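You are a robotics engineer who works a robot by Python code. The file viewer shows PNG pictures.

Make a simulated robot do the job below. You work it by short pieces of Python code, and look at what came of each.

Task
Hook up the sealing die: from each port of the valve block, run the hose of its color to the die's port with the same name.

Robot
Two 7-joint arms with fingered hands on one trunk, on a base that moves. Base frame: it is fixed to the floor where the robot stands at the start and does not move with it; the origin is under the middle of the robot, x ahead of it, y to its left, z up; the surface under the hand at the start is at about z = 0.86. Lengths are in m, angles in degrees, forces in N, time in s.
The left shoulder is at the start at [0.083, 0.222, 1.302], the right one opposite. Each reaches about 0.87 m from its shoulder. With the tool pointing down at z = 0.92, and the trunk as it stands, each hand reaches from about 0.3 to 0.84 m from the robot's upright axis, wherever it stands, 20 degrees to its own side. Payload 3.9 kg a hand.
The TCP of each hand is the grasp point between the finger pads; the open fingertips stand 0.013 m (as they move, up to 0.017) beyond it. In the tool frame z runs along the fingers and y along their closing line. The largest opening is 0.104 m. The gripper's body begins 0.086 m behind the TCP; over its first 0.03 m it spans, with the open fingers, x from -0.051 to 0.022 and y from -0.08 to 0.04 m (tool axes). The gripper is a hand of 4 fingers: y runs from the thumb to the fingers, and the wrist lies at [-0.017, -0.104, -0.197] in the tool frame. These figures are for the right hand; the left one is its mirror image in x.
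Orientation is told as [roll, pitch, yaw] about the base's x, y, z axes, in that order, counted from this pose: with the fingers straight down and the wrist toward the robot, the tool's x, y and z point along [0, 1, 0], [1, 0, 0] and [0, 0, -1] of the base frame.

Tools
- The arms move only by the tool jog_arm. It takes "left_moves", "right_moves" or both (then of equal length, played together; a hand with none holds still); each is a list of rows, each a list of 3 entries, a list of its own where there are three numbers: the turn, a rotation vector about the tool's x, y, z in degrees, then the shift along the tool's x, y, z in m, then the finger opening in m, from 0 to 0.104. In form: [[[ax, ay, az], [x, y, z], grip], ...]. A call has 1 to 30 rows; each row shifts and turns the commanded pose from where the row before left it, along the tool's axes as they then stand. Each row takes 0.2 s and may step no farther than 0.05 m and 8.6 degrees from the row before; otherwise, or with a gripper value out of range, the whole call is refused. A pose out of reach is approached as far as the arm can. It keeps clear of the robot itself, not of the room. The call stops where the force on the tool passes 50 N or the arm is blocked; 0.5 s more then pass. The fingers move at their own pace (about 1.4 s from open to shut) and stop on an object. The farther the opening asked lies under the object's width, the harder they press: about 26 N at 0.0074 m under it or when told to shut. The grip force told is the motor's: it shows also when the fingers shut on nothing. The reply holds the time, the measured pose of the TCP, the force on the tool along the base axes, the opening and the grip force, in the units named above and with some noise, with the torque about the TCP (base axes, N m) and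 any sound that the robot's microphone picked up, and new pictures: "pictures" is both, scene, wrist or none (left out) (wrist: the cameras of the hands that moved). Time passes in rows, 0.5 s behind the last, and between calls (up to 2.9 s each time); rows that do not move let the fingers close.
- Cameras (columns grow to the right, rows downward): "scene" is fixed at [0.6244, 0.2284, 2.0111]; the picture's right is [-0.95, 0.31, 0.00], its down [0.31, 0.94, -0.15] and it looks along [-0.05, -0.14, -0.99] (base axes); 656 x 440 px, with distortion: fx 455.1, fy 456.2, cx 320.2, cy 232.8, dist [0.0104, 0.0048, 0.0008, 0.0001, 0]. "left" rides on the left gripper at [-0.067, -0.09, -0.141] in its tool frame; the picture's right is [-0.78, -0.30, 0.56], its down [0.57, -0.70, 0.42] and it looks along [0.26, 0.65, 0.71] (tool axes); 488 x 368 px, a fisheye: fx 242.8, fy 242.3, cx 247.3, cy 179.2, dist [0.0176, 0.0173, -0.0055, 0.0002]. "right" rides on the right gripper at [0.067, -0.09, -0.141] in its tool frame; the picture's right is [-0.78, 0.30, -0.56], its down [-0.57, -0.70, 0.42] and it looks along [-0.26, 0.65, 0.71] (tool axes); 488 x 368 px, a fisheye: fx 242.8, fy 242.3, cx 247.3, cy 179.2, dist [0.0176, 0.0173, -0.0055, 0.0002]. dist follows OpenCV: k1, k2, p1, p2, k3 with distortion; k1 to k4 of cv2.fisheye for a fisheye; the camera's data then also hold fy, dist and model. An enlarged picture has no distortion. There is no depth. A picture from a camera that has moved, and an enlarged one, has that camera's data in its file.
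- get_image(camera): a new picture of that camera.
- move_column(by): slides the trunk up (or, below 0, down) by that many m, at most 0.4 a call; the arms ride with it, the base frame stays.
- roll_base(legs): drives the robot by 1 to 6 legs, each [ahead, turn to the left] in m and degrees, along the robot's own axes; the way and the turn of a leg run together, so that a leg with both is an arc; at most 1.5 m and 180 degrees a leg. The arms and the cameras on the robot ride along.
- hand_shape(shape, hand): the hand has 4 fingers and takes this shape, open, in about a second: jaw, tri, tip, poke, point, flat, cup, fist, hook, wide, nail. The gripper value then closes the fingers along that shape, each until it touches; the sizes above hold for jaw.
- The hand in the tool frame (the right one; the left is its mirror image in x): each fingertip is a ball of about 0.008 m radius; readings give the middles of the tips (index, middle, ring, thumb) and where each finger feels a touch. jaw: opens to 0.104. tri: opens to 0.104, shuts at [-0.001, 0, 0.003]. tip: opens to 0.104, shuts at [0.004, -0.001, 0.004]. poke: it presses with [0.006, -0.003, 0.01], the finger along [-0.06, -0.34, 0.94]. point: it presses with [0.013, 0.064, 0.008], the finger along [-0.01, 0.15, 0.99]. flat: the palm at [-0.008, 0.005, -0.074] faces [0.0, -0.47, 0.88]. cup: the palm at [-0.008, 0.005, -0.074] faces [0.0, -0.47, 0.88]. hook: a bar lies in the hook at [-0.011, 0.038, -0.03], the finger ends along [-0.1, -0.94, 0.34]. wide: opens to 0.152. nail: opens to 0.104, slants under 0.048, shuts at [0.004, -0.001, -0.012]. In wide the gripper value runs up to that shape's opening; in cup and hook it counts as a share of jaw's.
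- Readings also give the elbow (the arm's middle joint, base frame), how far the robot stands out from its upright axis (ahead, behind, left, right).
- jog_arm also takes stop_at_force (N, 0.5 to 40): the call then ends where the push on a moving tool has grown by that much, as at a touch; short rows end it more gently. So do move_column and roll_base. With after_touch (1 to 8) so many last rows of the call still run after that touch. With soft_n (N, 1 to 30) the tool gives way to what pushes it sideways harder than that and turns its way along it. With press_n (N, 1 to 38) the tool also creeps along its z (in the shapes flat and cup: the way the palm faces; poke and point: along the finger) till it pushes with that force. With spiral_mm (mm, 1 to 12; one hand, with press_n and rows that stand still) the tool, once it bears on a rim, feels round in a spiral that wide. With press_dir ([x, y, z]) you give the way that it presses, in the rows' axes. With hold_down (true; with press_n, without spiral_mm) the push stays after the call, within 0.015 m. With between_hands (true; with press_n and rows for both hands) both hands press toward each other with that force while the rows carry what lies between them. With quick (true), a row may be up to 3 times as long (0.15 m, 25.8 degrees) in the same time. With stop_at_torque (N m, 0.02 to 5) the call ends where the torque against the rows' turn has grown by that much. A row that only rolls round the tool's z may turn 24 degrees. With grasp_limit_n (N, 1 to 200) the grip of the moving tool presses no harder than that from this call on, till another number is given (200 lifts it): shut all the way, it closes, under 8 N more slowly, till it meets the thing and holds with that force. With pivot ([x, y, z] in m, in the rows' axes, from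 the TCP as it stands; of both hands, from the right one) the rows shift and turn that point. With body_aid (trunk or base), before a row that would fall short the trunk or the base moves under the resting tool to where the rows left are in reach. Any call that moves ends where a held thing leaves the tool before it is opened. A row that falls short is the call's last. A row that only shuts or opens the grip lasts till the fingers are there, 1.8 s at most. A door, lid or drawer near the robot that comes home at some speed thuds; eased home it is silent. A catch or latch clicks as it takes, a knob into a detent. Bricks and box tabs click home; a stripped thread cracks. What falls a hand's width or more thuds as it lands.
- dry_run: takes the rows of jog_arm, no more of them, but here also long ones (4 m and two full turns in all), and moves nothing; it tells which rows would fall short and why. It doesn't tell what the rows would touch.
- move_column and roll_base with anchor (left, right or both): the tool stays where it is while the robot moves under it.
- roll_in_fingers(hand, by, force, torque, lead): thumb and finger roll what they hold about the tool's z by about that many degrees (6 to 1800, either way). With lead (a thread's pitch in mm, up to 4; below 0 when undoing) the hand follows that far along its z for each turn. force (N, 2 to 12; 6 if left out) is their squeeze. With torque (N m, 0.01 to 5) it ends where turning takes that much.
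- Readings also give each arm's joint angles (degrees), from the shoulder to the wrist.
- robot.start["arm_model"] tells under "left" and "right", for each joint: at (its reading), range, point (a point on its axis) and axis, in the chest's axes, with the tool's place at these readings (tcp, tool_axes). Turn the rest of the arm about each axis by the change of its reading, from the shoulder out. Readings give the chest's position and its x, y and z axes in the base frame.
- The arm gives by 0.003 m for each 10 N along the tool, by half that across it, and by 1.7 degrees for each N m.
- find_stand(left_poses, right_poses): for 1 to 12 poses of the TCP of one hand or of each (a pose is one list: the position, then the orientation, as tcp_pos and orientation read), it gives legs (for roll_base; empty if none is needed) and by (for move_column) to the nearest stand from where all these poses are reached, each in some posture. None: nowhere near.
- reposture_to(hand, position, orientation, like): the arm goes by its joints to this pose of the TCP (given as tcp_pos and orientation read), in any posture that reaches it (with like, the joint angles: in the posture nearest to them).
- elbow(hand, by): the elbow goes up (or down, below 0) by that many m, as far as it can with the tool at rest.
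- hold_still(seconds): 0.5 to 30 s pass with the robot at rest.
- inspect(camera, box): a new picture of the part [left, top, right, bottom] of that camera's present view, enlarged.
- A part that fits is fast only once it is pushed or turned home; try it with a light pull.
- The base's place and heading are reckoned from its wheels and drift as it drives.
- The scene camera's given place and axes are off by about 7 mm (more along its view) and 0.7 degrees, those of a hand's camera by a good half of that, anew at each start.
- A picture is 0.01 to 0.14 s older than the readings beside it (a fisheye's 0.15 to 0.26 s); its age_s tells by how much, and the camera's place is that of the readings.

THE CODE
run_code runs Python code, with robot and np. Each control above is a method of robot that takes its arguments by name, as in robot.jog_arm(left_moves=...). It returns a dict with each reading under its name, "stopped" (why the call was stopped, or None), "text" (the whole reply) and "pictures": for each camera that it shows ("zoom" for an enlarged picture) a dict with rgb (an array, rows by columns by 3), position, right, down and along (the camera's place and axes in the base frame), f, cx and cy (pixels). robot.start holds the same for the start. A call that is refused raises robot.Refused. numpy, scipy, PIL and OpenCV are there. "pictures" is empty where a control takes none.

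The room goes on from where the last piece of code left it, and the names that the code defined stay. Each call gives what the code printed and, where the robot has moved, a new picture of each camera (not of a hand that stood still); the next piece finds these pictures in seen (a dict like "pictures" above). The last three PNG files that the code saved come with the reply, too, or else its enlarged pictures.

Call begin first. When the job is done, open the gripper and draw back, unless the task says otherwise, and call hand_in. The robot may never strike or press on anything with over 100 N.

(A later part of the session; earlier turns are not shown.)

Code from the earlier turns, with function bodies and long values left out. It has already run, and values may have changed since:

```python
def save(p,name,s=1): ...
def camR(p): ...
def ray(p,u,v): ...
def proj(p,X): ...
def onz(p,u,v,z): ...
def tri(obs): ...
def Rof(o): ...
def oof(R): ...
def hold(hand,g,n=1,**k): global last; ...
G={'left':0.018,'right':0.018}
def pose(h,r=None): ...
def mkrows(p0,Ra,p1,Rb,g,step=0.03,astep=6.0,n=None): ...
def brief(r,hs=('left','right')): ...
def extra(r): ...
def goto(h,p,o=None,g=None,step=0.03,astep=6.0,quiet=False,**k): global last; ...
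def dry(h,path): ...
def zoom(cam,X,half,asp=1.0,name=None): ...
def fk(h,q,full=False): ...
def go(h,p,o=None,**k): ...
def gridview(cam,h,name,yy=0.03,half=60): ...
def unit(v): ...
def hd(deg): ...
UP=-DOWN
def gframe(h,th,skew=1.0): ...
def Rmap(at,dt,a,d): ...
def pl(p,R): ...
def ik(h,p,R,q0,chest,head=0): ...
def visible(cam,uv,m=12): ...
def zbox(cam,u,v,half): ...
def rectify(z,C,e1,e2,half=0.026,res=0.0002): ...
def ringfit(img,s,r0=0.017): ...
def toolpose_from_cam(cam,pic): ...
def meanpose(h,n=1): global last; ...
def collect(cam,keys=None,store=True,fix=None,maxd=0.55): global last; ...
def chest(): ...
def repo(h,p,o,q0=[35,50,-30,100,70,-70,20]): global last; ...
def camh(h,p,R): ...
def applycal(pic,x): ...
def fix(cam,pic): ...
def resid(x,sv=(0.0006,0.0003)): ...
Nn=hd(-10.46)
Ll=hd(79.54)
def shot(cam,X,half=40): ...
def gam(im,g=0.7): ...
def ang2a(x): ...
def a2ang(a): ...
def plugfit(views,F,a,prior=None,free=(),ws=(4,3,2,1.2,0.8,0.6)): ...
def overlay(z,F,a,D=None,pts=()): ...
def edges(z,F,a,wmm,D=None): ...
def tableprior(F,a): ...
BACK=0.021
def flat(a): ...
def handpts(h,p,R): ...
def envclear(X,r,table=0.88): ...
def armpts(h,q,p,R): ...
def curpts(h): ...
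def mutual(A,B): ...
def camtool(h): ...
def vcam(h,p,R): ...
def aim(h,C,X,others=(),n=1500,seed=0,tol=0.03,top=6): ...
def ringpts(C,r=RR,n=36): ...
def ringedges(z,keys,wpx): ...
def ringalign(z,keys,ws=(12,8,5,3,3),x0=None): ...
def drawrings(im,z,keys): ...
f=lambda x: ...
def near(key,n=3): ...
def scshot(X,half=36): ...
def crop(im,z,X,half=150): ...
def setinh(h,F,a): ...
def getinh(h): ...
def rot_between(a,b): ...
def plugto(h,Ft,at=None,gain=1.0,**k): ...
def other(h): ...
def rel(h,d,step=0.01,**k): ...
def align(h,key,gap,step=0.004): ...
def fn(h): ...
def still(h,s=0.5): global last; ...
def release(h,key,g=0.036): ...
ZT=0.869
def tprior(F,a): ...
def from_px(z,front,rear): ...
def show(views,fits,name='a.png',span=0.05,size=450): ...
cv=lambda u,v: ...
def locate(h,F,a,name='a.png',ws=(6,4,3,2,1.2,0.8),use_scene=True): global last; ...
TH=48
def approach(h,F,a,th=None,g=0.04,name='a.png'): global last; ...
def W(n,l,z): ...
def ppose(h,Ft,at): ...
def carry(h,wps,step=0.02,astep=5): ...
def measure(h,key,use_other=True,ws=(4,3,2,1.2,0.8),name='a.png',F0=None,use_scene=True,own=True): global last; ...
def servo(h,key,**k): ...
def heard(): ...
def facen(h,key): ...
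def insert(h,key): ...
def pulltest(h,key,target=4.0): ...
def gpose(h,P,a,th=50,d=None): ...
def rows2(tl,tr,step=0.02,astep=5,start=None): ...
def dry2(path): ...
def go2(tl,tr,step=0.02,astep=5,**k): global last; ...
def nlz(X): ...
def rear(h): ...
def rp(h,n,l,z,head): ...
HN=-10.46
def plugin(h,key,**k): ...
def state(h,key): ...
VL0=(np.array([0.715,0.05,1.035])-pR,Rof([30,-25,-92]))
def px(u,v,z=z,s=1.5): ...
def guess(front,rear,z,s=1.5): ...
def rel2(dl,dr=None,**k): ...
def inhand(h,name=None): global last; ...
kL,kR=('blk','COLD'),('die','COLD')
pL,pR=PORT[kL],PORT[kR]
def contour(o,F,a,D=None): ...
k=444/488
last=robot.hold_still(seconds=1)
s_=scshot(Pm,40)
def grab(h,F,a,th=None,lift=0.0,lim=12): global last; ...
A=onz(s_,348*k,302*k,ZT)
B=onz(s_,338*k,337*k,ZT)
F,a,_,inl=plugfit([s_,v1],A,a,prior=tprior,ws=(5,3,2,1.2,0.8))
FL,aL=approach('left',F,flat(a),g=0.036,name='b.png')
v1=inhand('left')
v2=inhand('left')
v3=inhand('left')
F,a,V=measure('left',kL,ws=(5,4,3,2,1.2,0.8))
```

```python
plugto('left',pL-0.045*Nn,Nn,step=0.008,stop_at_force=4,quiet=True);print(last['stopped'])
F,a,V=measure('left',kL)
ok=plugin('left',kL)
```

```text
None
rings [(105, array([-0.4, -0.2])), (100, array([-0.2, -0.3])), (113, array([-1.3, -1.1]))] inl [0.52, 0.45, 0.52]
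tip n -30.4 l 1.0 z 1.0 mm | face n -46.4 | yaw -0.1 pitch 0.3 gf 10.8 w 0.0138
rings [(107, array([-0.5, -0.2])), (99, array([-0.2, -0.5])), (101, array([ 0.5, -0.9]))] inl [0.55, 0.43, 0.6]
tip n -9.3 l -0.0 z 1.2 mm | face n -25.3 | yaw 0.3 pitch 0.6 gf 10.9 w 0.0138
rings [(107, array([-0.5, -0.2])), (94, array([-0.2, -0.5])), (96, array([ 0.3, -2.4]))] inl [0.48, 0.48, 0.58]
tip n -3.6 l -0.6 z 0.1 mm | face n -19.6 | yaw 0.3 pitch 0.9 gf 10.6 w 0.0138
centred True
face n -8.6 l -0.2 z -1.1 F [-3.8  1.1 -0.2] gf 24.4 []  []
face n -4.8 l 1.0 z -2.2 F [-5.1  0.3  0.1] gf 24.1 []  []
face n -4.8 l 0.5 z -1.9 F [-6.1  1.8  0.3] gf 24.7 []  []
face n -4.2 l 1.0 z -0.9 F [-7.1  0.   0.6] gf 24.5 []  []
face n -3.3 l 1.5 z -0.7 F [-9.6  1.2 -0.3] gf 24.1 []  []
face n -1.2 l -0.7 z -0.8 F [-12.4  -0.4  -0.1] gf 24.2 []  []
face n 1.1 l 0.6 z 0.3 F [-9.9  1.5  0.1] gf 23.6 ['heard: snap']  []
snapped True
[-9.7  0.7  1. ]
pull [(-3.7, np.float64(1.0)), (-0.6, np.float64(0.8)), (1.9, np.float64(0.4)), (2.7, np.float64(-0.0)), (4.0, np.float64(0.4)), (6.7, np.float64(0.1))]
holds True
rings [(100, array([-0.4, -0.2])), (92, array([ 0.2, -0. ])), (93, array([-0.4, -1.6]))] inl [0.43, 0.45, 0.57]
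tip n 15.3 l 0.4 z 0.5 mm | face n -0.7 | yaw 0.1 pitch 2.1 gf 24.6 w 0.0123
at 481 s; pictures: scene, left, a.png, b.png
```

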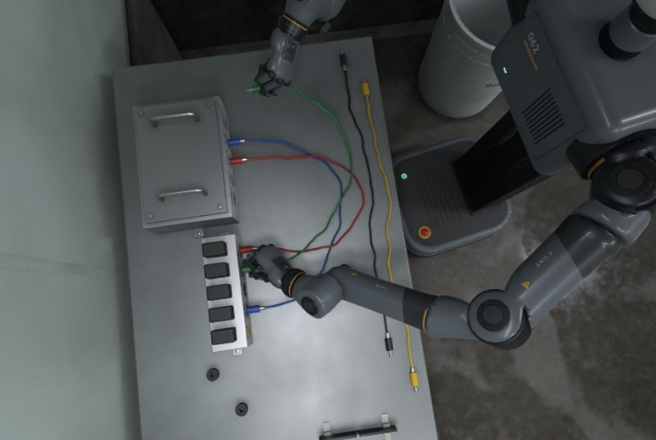

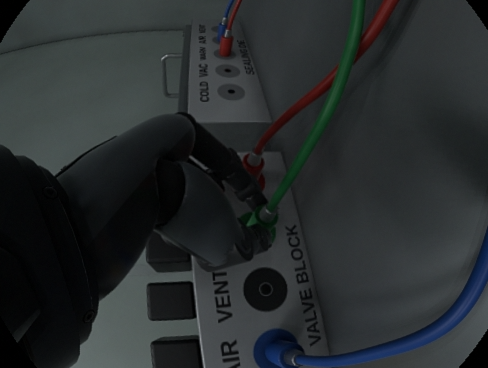

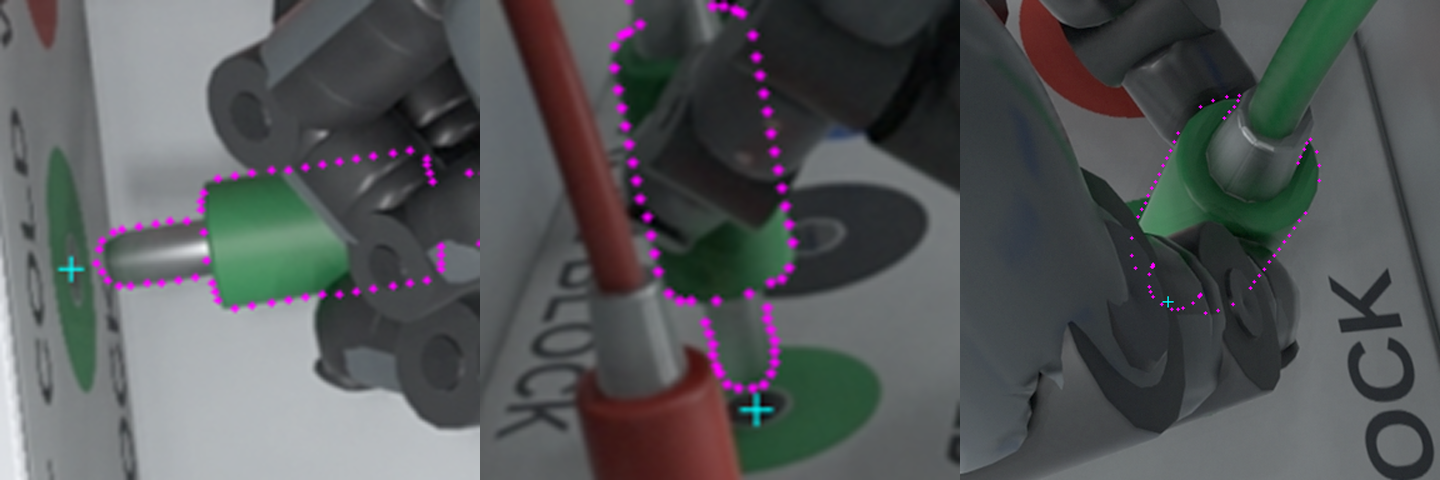

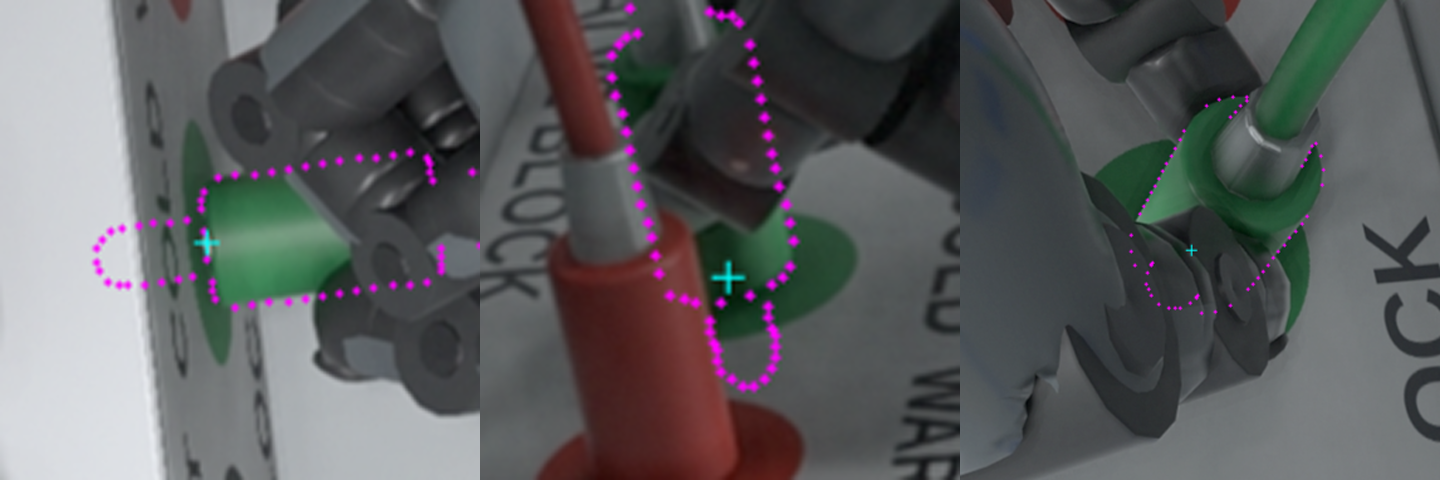

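```python
release('left',kL,g=0.028)
pv2=VL0[0]+pR
print(envclear(*handpts('left',pv2,VL0[1])))
go('left',pose('left')[0]+0.04*UP,None,quiet=True)
go('left',pv2,VL0[1],g=0.018,grasp_limit_n=200)
v1=inhand('right')
carry('right',[(W(0.69,-0.14,0.94),hd(HN))],step=0.012,astep=4)
carry('right',[(W(0.695,pR@Ll,0.935),hd(HN))],step=0.012,astep=4);v2=inhand('right')
plugto('right',pR-0.045*Nn,Nn,step=0.008,stop_at_force=4,quiet=True);print(last['stopped'])
F,a,V=measure('right',kR,ws=(5,4,3,2,1.2,0.8))
```

```text
before release [-4.  -0.3  2. ]
open 0.0303 [-0.3  0.1  0.3] ['right_touch: [[0.0075, 0.0066, 0.0039], -, -, [0.0024, -0.0099, 0.0027]]']
None ['right_touch: [[0.008, 0.0051, 0.0037], -, -, [0.0029, -0.01, 0.0033]]']
0.0624652341658407
left [0.7307 0.1446 1.0352] [29.5, -25.0, -91.6] F [0.6, -0.2, -0.8] w 0.0148 gf 0.1 q [89.8, 50.9, -129.0, 65.1, 45.0, 48.7, 25.7]
['right_touch: [[0.0086, 0.0067, 0.0042], -, -, [0.0031, -0.0096, 0.0027]]', "left joints allow a turn about the tool's z of: [60.0, -40.0]"]
right inhand [-11.4   3.5] [0.54] face ahead 21.8 below 2.8 gf 12.1
[ 0.6313 -0.2609  0.9498] w 0.0139 gf 11.8 [-0.2, 0.3, 0.9] q [ 39.  78. -71.  98.   2.   6.  22.] None []
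[ 0.6765 -0.0535  0.9444] w 0.0139 gf 11.2 [-0.1, 0.5, -0.1] q [ 57.  51. -83.  92.   6. -16.  24.] None []
right inhand [-5.2 -3.9] [0.6] face ahead 24.2 below 4.4 gf 11.8
None
rings [(87, array([-0.3, -0.1])), (102, array([-2.2, -0.5])), (84, array([ 0.6, -1.2]))] inl [0.49, 0.48, 0.54]
tip n -30.7 l -1.7 z -1.0 mm | face n -46.7 | yaw 2.1 pitch -1.5 gf 11.8 w 0.0139
at 501 s; pictures: scene, right, left, a.png
```

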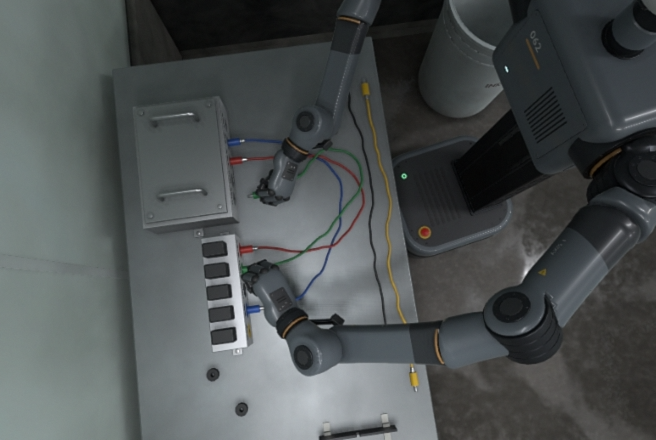

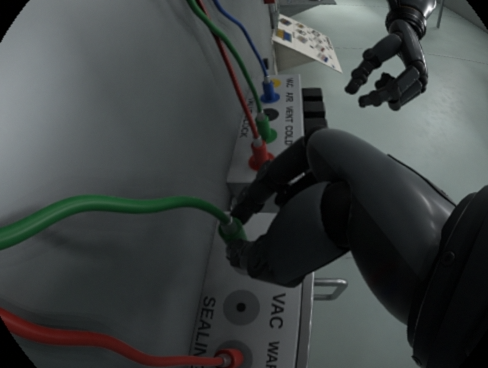

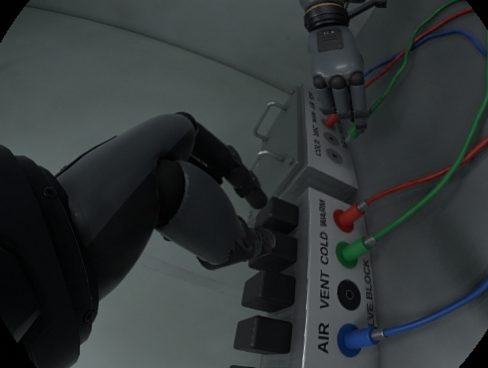

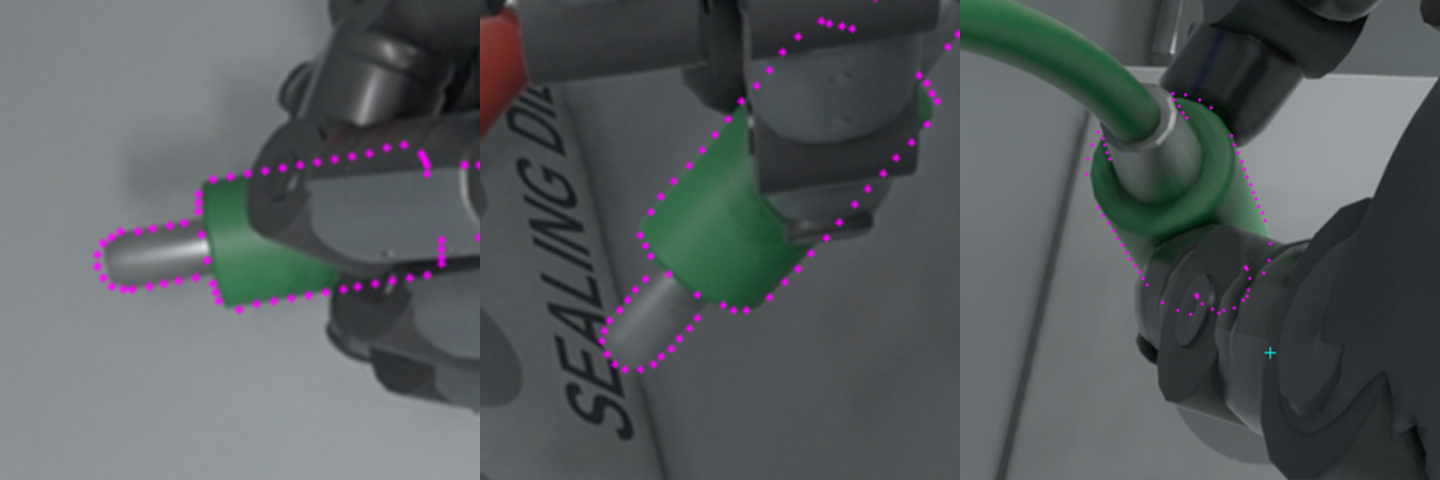

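```python
ok=plugin('right',kR)
```

```text
rings [(86, array([-0.3, -0.1])), (85, array([-2.1, -0.2])), (84, array([-0.4, -1.2]))] inl [0.4, 0.43, 0.63]
tip n -11.1 l 1.0 z 0.1 mm | face n -27.1 | yaw 1.1 pitch -0.4 gf 11.9 w 0.0139
rings [(88, array([-0.3, -0.1])), (81, array([-2.3, -0.4])), (76, array([ 0.6, -0.8]))] inl [0.38, 0.42, 0.58]
tip n -3.5 l -1.5 z -1.0 mm | face n -19.5 | yaw -0.3 pitch -0.2 gf 11.4 w 0.0133
rings [(86, array([-0.3, -0.2])), (76, array([-2.1, -0.3])), (80, array([ 1.1, -0.5]))] inl [0.4, 0.42, 0.58]
tip n -3.0 l 0.1 z -0.7 mm | face n -19.0 | yaw 1.1 pitch -0.8 gf 11.9 w 0.0133
centred True
face n -9.8 l 0.0 z -0.1 F [-4.8 -1.8  0. ] gf 26.1 []  []
face n -6.9 l 1.9 z 1.7 F [-1.3  0.5  3. ] gf 0.0 []  []
face n -5.6 l -0.7 z 1.3 F [ 0.6 -0.8  3.6] gf 4.9 [] STOP []
face n -3.9 l -0.9 z 1.3 F [-2.3 -1.1  2.9] gf 4.7 []  []
face n -1.9 l 0.1 z 2.5 F [-3.4 -2.   2.5] gf 4.8 []  []
face n 0.5 l -0.3 z 2.1 F [-2.  -1.3  1.7] gf 4.6 []  []
face n 0.9 l 0.2 z 2.9 F [-2.9 -1.7  3.9] gf 4.8 []  []
face n 3.9 l 1.3 z 3.7 F [-2.5 -1.6  2.6] gf 5.1 []  []
face n 4.4 l 1.2 z 3.6 F [-2.4 -1.1  3.2] gf 5.0 []  []
face n 6.8 l -0.6 z 2.4 F [-2.9 -0.3  3.4] gf 4.6 []  []
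snapped False
rings [(79, array([-0.3, -0.1])), (60, array([-0. ,  0.4])), (75, array([-0.4, -0.2]))] inl [0.31, 0.17, 0.22]
tip n 24.2 l -0.8 z 1.7 mm | face n 8.2 | yaw 0.4 pitch -0.8 gf 5.0 w 0.0077
at 516 s; pictures: scene, right, a.png, b.png
```

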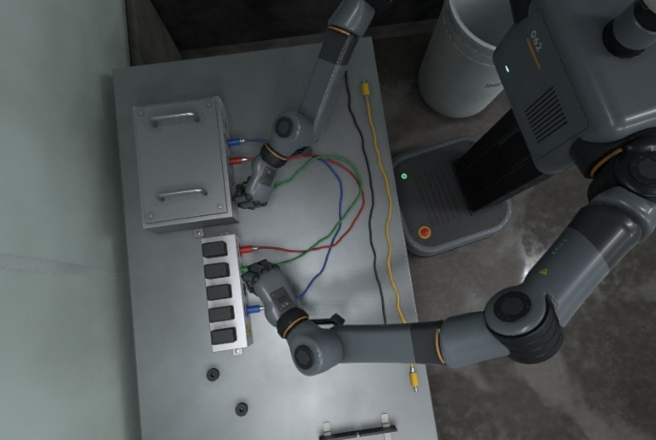

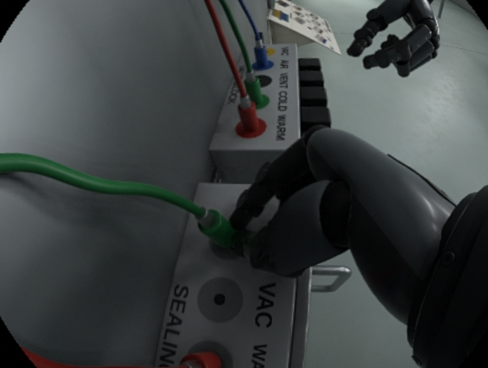

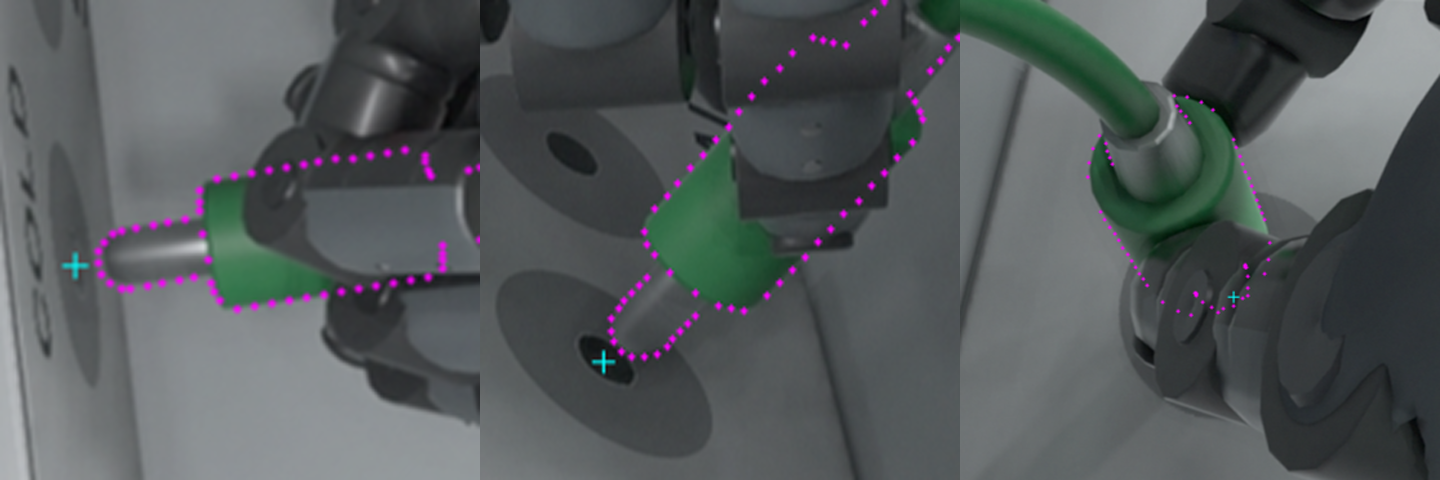

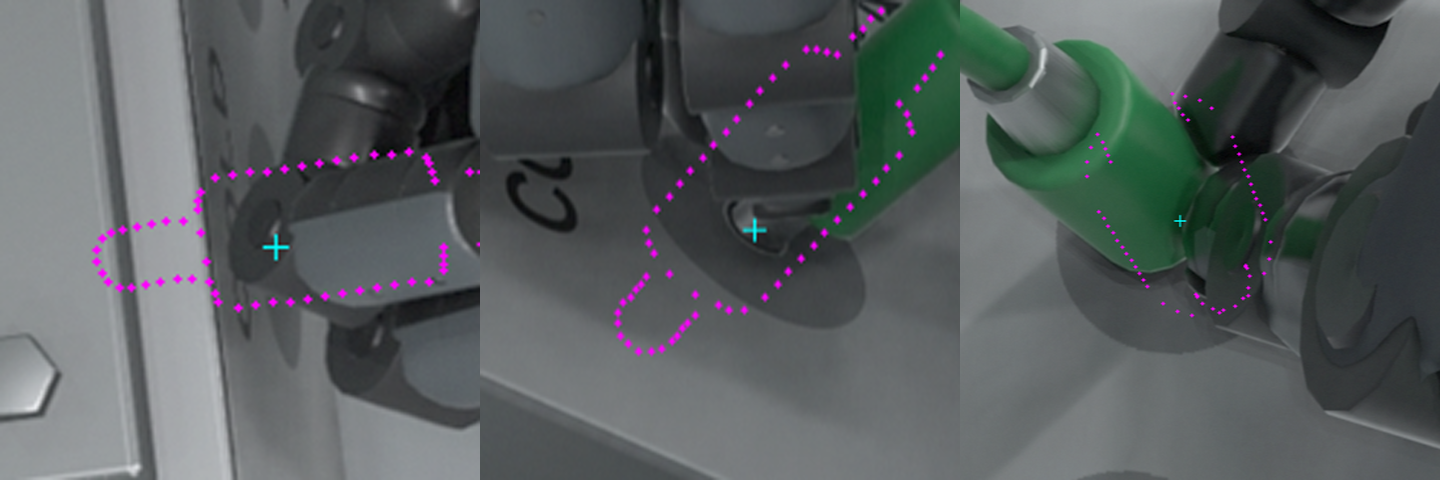

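```python
print(last['text'])
rel('right',0.012*UP-0.004*Nn,step=0.002,quiet=True);print(fn('right'),extra(last))
last=robot.hold_still(seconds=1)
v1=shot('right',pR-0.02*Nn,50);v2=shot('left',pR-0.02*Nn,40)
save(np.hstack([gam(v1['rgb']),gam(v2['rgb'])]),'a.png',1.5)
```

```text
time_s: 516.1
left_tcp_pos: [0.7303, 0.1446, 1.0359]
left_orientation: [29.7, -25.2, -91.6]
left_ft_force: [0.9, 0.7, 0.2]
left_mean force: [-0.25, 0.03, 0.26]
left_moment: [0.02, -0.03, 0.02]
left_width: 0.0148
left_grip_force: 0.1
left_shape: tip
left_fingertips: [[-0.0081, 0.0164, 0.0044], [0.0106, -0.0031, -0.0464], [0.0303, -0.007, -0.054], [0.0006, -0.0173, 0.0033]]
left_joint angles: [89.8, 50.9, -129.0, 65.2, 45.0, 48.6, 25.5]
left_elbow: [0.3431, 0.3581, 1.3146]
right_tcp_pos: [0.7239, -0.0646, 0.9157]
right_orientation: [-46.9, -8.1, 70.6]
right_ft_force: [-4.1, -0.4, 3.1]
right_mean force: [-3.26, -0.31, 3.75]
right_moment: [-0.05, 0.0, -0.07]
right_width: 0.0077
right_grip_force: 5.0
right_shape: tip
right_fingertips: [[0.0073, 0.0069, 0.0015], [-0.0109, -0.0037, -0.0501], [-0.0296, -0.007, -0.0567], [-0.0007, -0.0052, 0.0024]]
right_touch: [[0.008, 0.002, 0.005], -, -, [0.0028, -0.0067, 0.008]]
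right_joint angles: [49.1, 39.4, -73.3, 76.0, -5.4, -17.1, 24.3]
right_elbow: [0.301, -0.3527, 1.1356]
trunk travel left (down, up): [-0.725, 0.215]
robot x, y, heading: [0.0006, 0.0, 0.2]
stands out: [0.754, 0.235, 0.434, 0.42]
chest position: [-0.0011, 0.0, 1.2727]
chest axes: [[1.0, 0.0, 0.0009], [0.0, 1.0, 0.0], [-0.0009, 0.0, 1.0]]
[-0.6 -0.4  0.4] ["right joints allow a turn about the tool's z of: [80.0, -50.0]", 'stopped in row 6 (right hand): the held thing left the tool; the commanded pose is now the measured one']
at 519 s; pictures: scene, right, a.png
```

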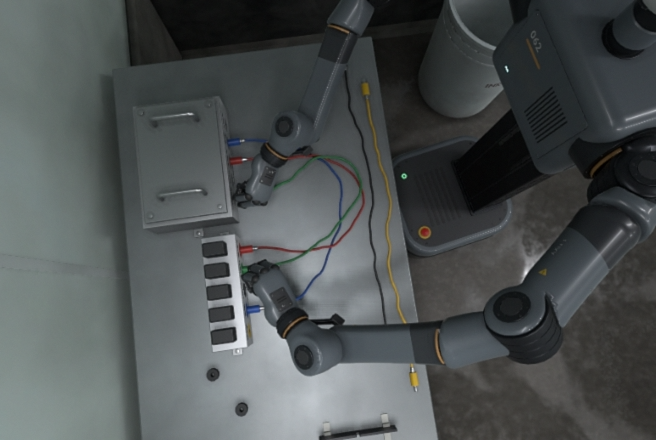

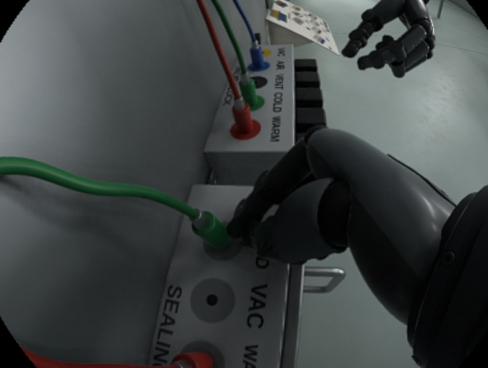

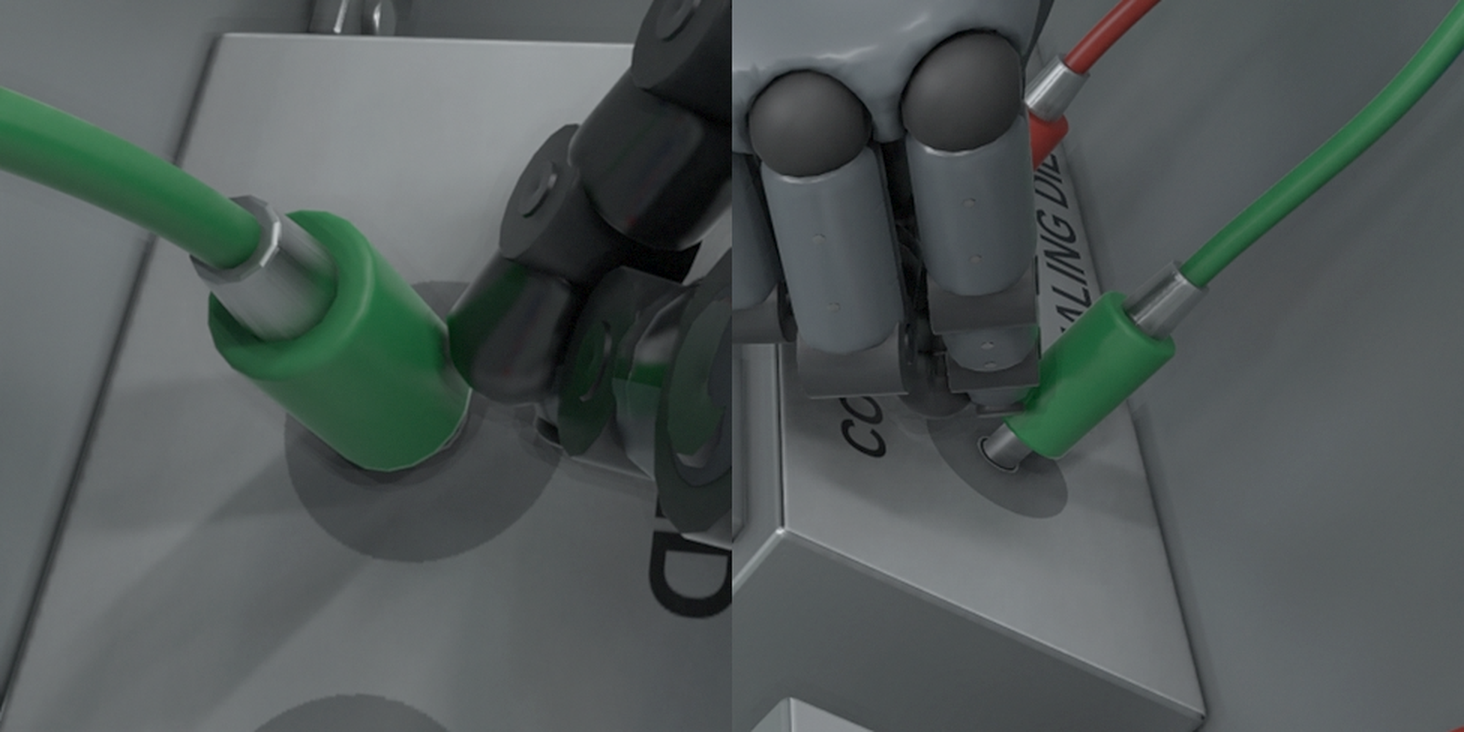

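```python
rel('right',0.012*UP-0.018*Nn,step=0.004,quiet=True)
G['right']=0.038;hold('right',0.038,3);brief(last,['right'])
a0=unit(Nn+0.17*UP)
F,a,V=measure('right',kR,ws=(5,4,3,2,1.2,0.8),F0=(pR-0.009*a0,a0))
```

```text
right [ 0.7046 -0.0603  0.9334] [-46.8, -8.0, 70.6] F [0.2, 0.3, 0.5] w 0.0356 gf 0.0 q [49.3, 43.3, -74.0, 84.0, -4.3, -21.5, 24.6]
rings [(85, array([-0.3, -0.2])), (66, array([-0.7, -0.2])), (91, array([ 0.5, -0.2]))] inl [0.43, 0.63, 0.48]
tip n 7.5 l -0.3 z 0.8 mm | face n -8.4 | yaw 2.7 pitch 5.7 gf 0.1 w 0.0356
at 523 s; pictures: scene, right, a.png
```

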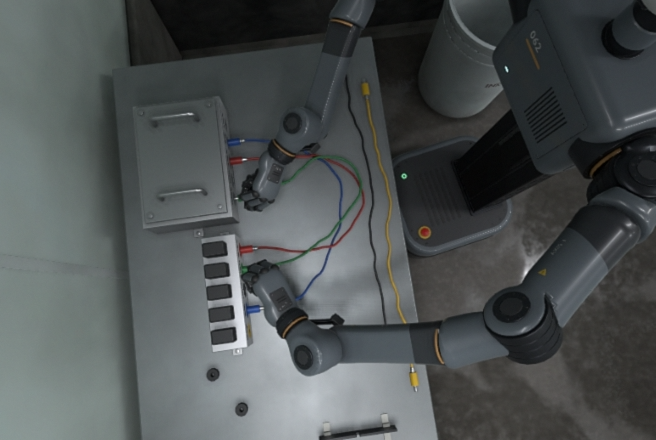

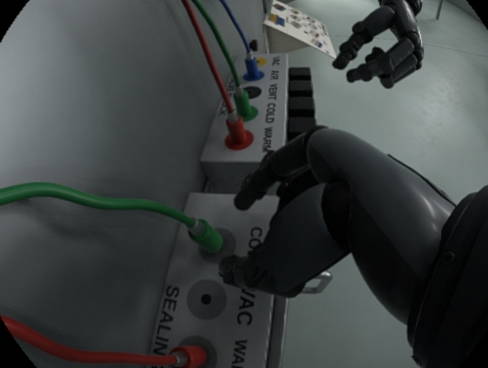

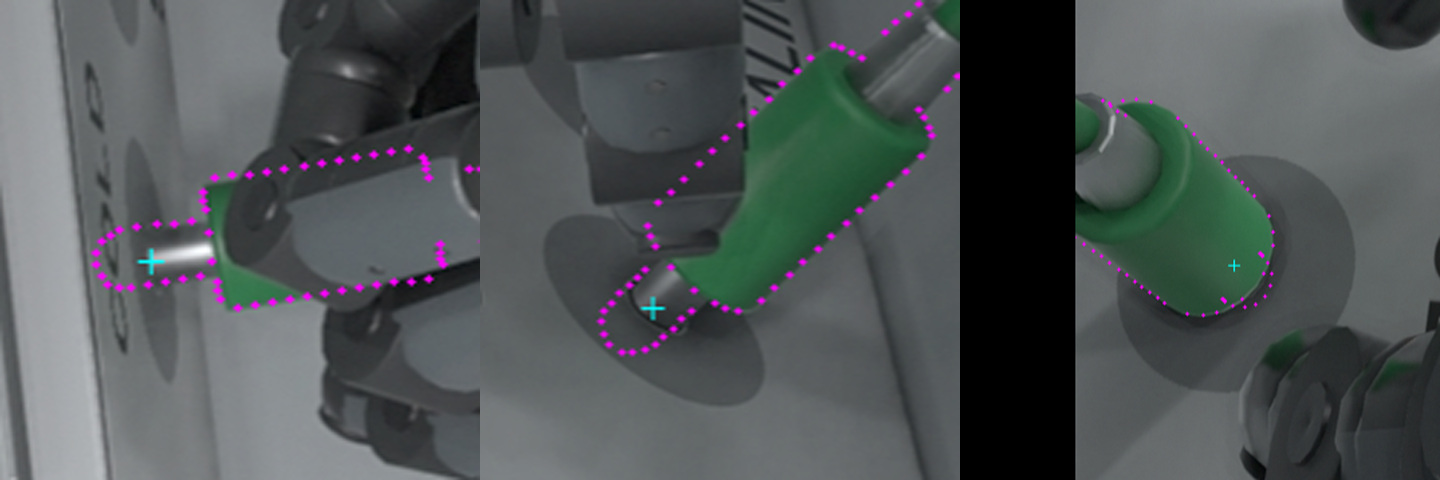

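```python
Fh,ah=F.copy(),a.copy()
p,R=gpose('right',Fh-0.021*ah-0.0015*UP,ah,TH-2)
goto('right',p+0.018*UP,R,step=0.005,astep=3,stop_at_force=2,quiet=True);print(last['stopped'])
goto('right',p,R,step=0.003,stop_at_force=2,quiet=True);print(last['stopped'],extra(last))
last=robot.hold_still(seconds=0.5)
v=shot('right',pose('right')[0],50)
F2,a2,_,inl=plugfit([v],Fh,ah,prior=lambda F_,a_:np.r_[(F_-Fh)/0.0015,(a_-ah)/0.03],ws=(3,2,1.2,0.8))
pp,RR=pose('right');at,dt,M=gframe('right',TH);d=RR.T@(F2-0.021*a2-pp)-M
print(inl,'ahead %.1f below %.1f side %.1f'%(d@at*1e3,d@dt*1e3,d@np.cross(at,dt)*1e3))
v2=shot('left',pR-0.02*Nn,40)
save(np.hstack([overlay(v,F2,a2,pts=[pp+RR@np.array(last['right_fingertips'][i]) for i in (0,3)]),gam(v2['rgb'])]),'a.png',1.5)
```

```text
None
None ["right joints allow a turn about the tool's z of: [30.0, -60.0]"]
[0.69] ahead 1.0 below -2.4 side -0.2
at 526 s; pictures: scene, right, a.png
```

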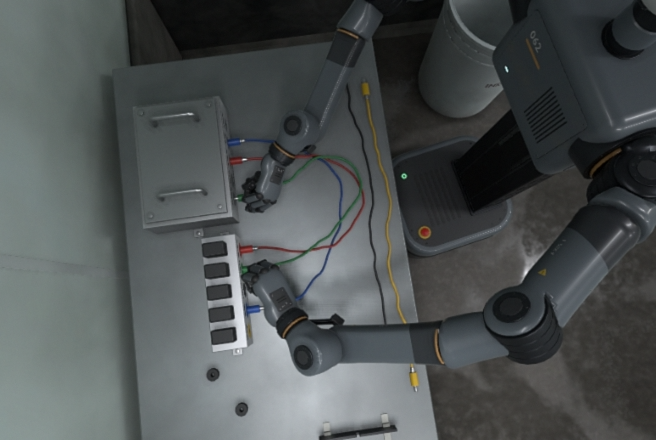

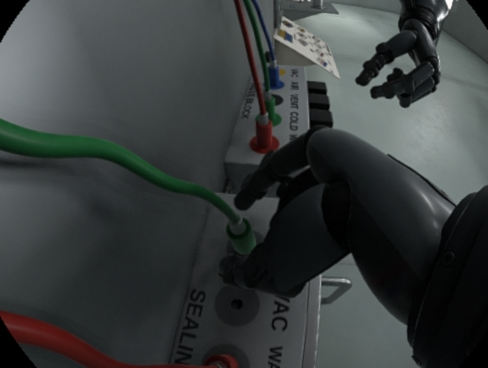

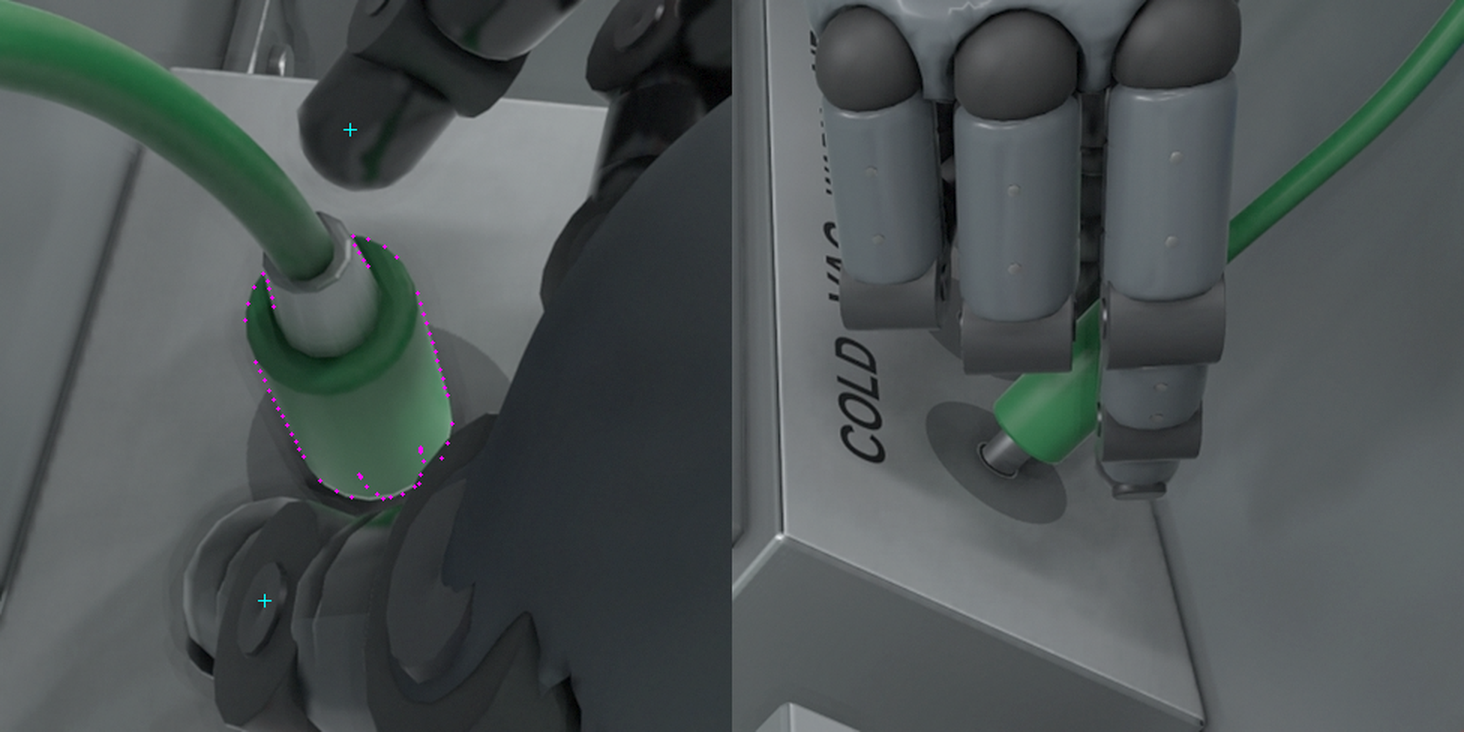

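```python
G['right']=0.022;hold('right',0.022,1);G['right']=0.0;hold('right',0.0,3);brief(last,['right']);print(extra(last))
setinh('right',Fh,ah)
plugto('right',pR-0.0082*Nn,Nn,step=0.001,astep=1.5,stop_at_force=6,quiet=True);print(last['stopped'],still('right'))
F,a,V=measure('right',kR,ws=(3,2,1.2,0.8))
```

```text
right [ 0.7094 -0.0645  0.9039] [-51.6, -7.7, 75.4] F [-2.1, -2.4, 1.4] w 0.0113 gf 26.5 q [41.2, 37.9, -66.3, 75.9, -16.8, -12.8, 21.7]
['left_mean force: [0.09, 0.03, -0.04]', 'right_mean force: [-0.84, -0.75, 0.1]', 'right_touch: [[0.0062, 0.007, 0.0029], -, -, [-0.002, -0.0094, 0.0014]]', "right joints allow a turn about the tool's z of: [30.0, -60.0]"]
None [-0.9 -2.4 -0.6]
rings [(86, array([-0.3, -0.2])), (61, array([-0.4, -0.1])), (72, array([-0.9, -0.6]))] inl [0.45, 0.35, 0.46]
tip n 7.7 l -0.9 z 0.5 mm | face n -8.3 | yaw -0.4 pitch -2.3 gf 26.5 w 0.011
at 531 s; pictures: scene, right, a.png
```

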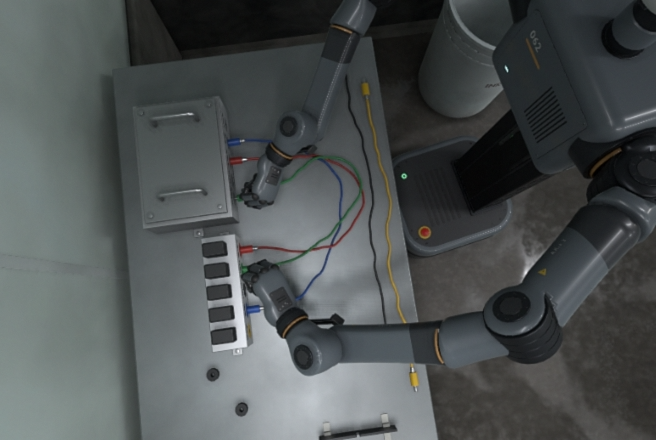

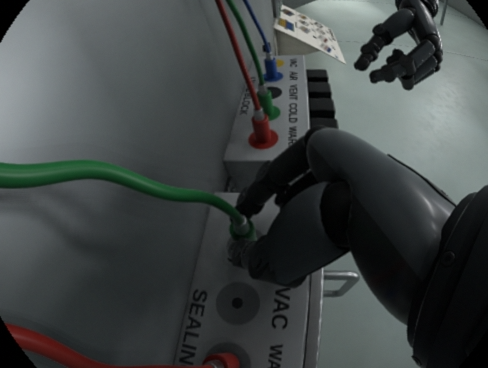

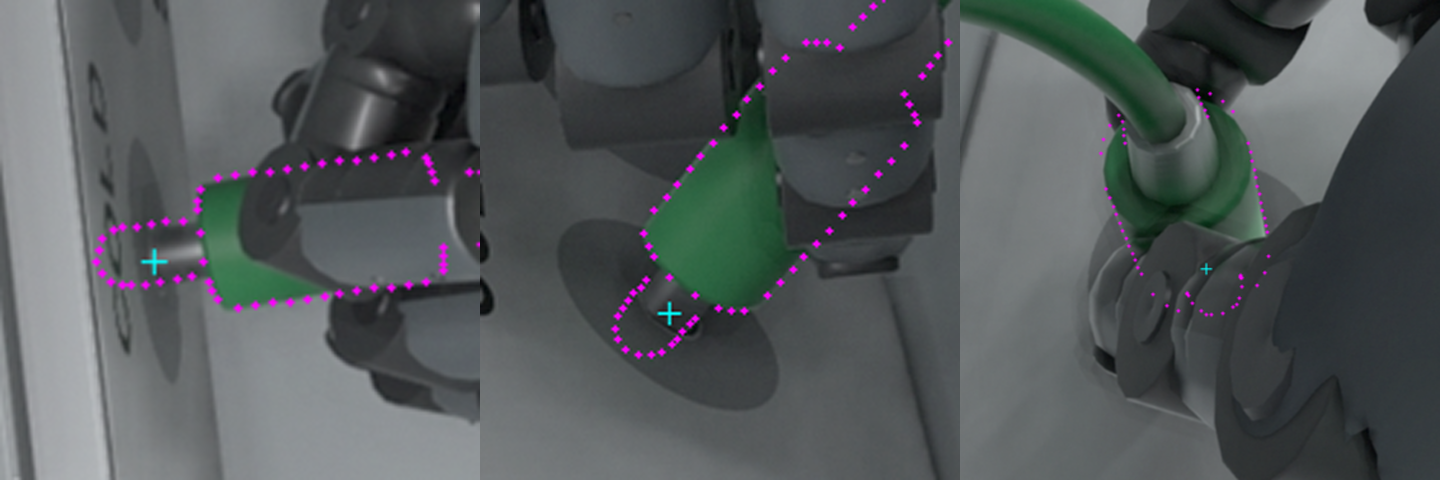

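```python
def pushhome(h,key):
    for i in range(11):
        rel(h,0.002*Nn,step=0.001,stop_at_force=10,quiet=True);state(h,key)
        if any('snap' in e or 'click' in e for e in heard()): return True
        if last[h+'_grip_force']<8: print('grip lost');break
        if fn(h)[0]<-21 or facen(h,key)>0.005: break
    return False
def insert(h,key):
    rel(h,(-0.0075-facen(h,key))*Nn,step=0.001,stop_at_force=5,quiet=True);state(h,key)
    if facen(h,key)<-0.013: print('blocked at the rim');return False
    if last[h+'_grip_force']<8: print('grip lost');return False
    return pushhome(h,key)
rel('right',-0.0007*Ll-0.0013*UP,quiet=True);print(still('right'))
ok=pushhome('right',kR);print(ok)
if ok: print(still('right'));print(pulltest('right',kR))
F,a,V=measure('right',kR,ws=(2,1.2,0.8))
```

```text
[ 0.1 -1.   0.1]
face n -8.2 l -1.8 z 0.3 F [-2.4 -0.7  0.9] gf 26.0 []  []
face n -5.0 l 0.3 z 0.2 F [-4.1 -1.8 -0.4] gf 26.0 []  []
face n -4.5 l 0.3 z 0.4 F [-4.5 -1.1  0.3] gf 26.2 []  []
face n -4.6 l -0.4 z 0.4 F [-7.1 -1.3 -1.2] gf 26.7 []  []
face n -3.2 l 0.4 z 0.9 F [-9.5 -1.4 -0.2] gf 26.0 []  []
face n -2.8 l 0.1 z 1.1 F [-11.8  -0.6  -0.7] gf 26.5 []  []
face n -2.4 l 0.7 z -0.1 F [-14.9   0.1  -1.7] gf 26.0 []  []
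face n 2.4 l 0.2 z 0.4 F [-10.6  -0.   -2.7] gf 26.2 ['heard: snap']  []
True
[-11.7  -0.6  -1.8]
pull [(-5.7, np.float64(1.0)), (-4.9, np.float64(0.9)), (-3.2, np.float64(0.7)), (-1.9, np.float64(0.4)), (-0.0, np.float64(0.1)), (1.3, np.float64(0.1)), (2.7, np.float64(0.1)), (4.6, np.float64(-0.1))]
True
rings [(80, array([-0.3, -0.1])), (50, array([-0.2, -1.1])), (67, array([-0.6, -0.3]))] inl [0.45, 0.35, 0.55]
tip n 15.9 l 0.2 z -0.2 mm | face n -0.0 | yaw 2.4 pitch -1.9 gf 26.2 w 0.0108
at 547 s; pictures: scene, right, a.png
```

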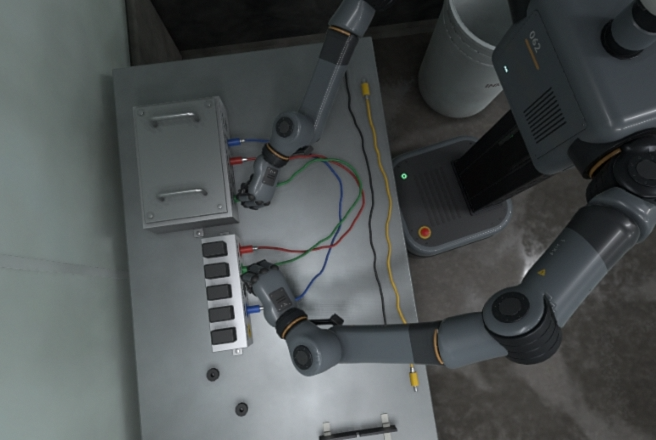

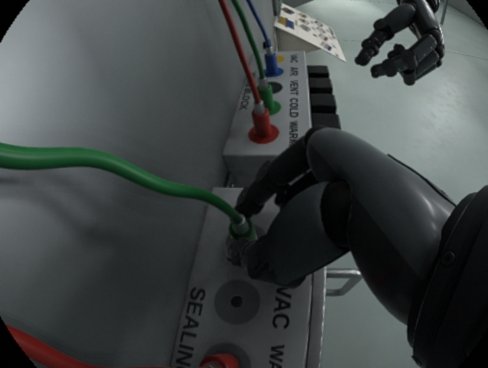

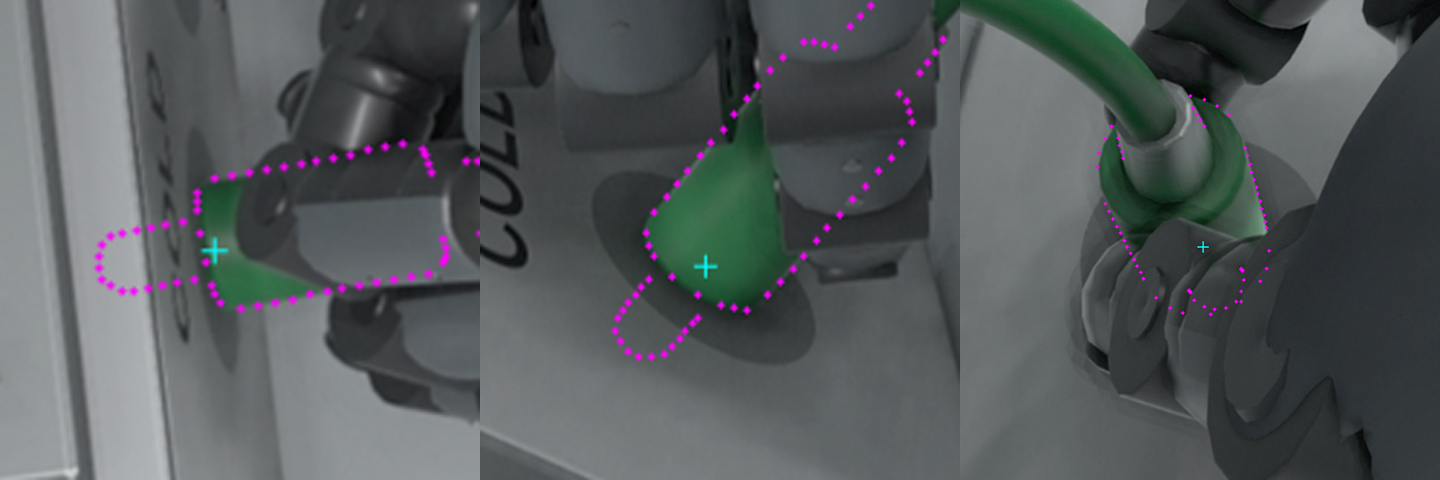

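```python
release('right',kR,g=0.034)
go('left',[0.64,0.32,1.11],[25,-10,-50])
repo('left',[0.62,0.34,1.1],[25,-10,-40],q0=[22,70,-11,110,70,-52,-15])
go('left',[0.57,0.44,1.0],[15,-10,-5])
go('right',[0.56,-0.3,1.0],[-30,-10,20],quiet=True)
last=robot.elbow(hand='right',by=-0.08)
go('right',[0.46,-0.43,0.99],[-15,-10,-15])
print(last['left_elbow'],last['right_elbow'])
z=robot.inspect(camera='scene',box=[120,20,440,430])['pictures']['zoom'];save(z,'a.png',1.5)
```

```text
before release [-4.5  0.1 -0.7]
open 0.0352 [-0.5  0.  -0.4] []
None []
left [0.6371 0.3227 1.1115] [24.9, -10.0, -49.8] F [-0.6, 0.4, 0.9] w 0.0149 gf 0.1 q [122.4, 89.5, -147.8, 102.1, -4.2, 9.4, 79.7]
["left joints allow a turn about the tool's z of: [320.0, -150.0]"]
ik [ 18.  79. -17. 118.  59. -46.  -2.] 0.0 26 elbow [0.1477 0.5015 1.2182]
left [0.6207 0.3405 1.1011] [24.9, -10.0, -40.0] F [-0.3, 0.3, -0.7] w 0.0149 gf 0.2 q [17.6, 79.1, -17.5, 117.3, 58.3, -45.7, -2.3]
left [0.5694 0.4383 0.9986] [15.1, -10.3, -4.7] F [-0.1, 0.6, 0.1] w 0.0149 gf 0.1 q [-3.3, 69.5, -9.5, 114.9, 30.1, -50.6, 31.0]
["left joints allow a turn about the tool's z of: [210.0, -210.0]"]
right [ 0.4588 -0.4291  0.9898] [-15.1, -10.0, -15.1] F [0.1, 0.9, 0.0] w 0.0351 gf 0.0 q [-29.0, 82.3, -1.4, 133.4, 13.4, -61.9, 69.2]
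["right joints allow a turn about the tool's z of: [60.0, -160.0]"]
[0.0879, 0.4966, 1.1614] [0.0272, -0.5108, 1.2279]
at 568 s; pictures: scene, right, left, a.png
```

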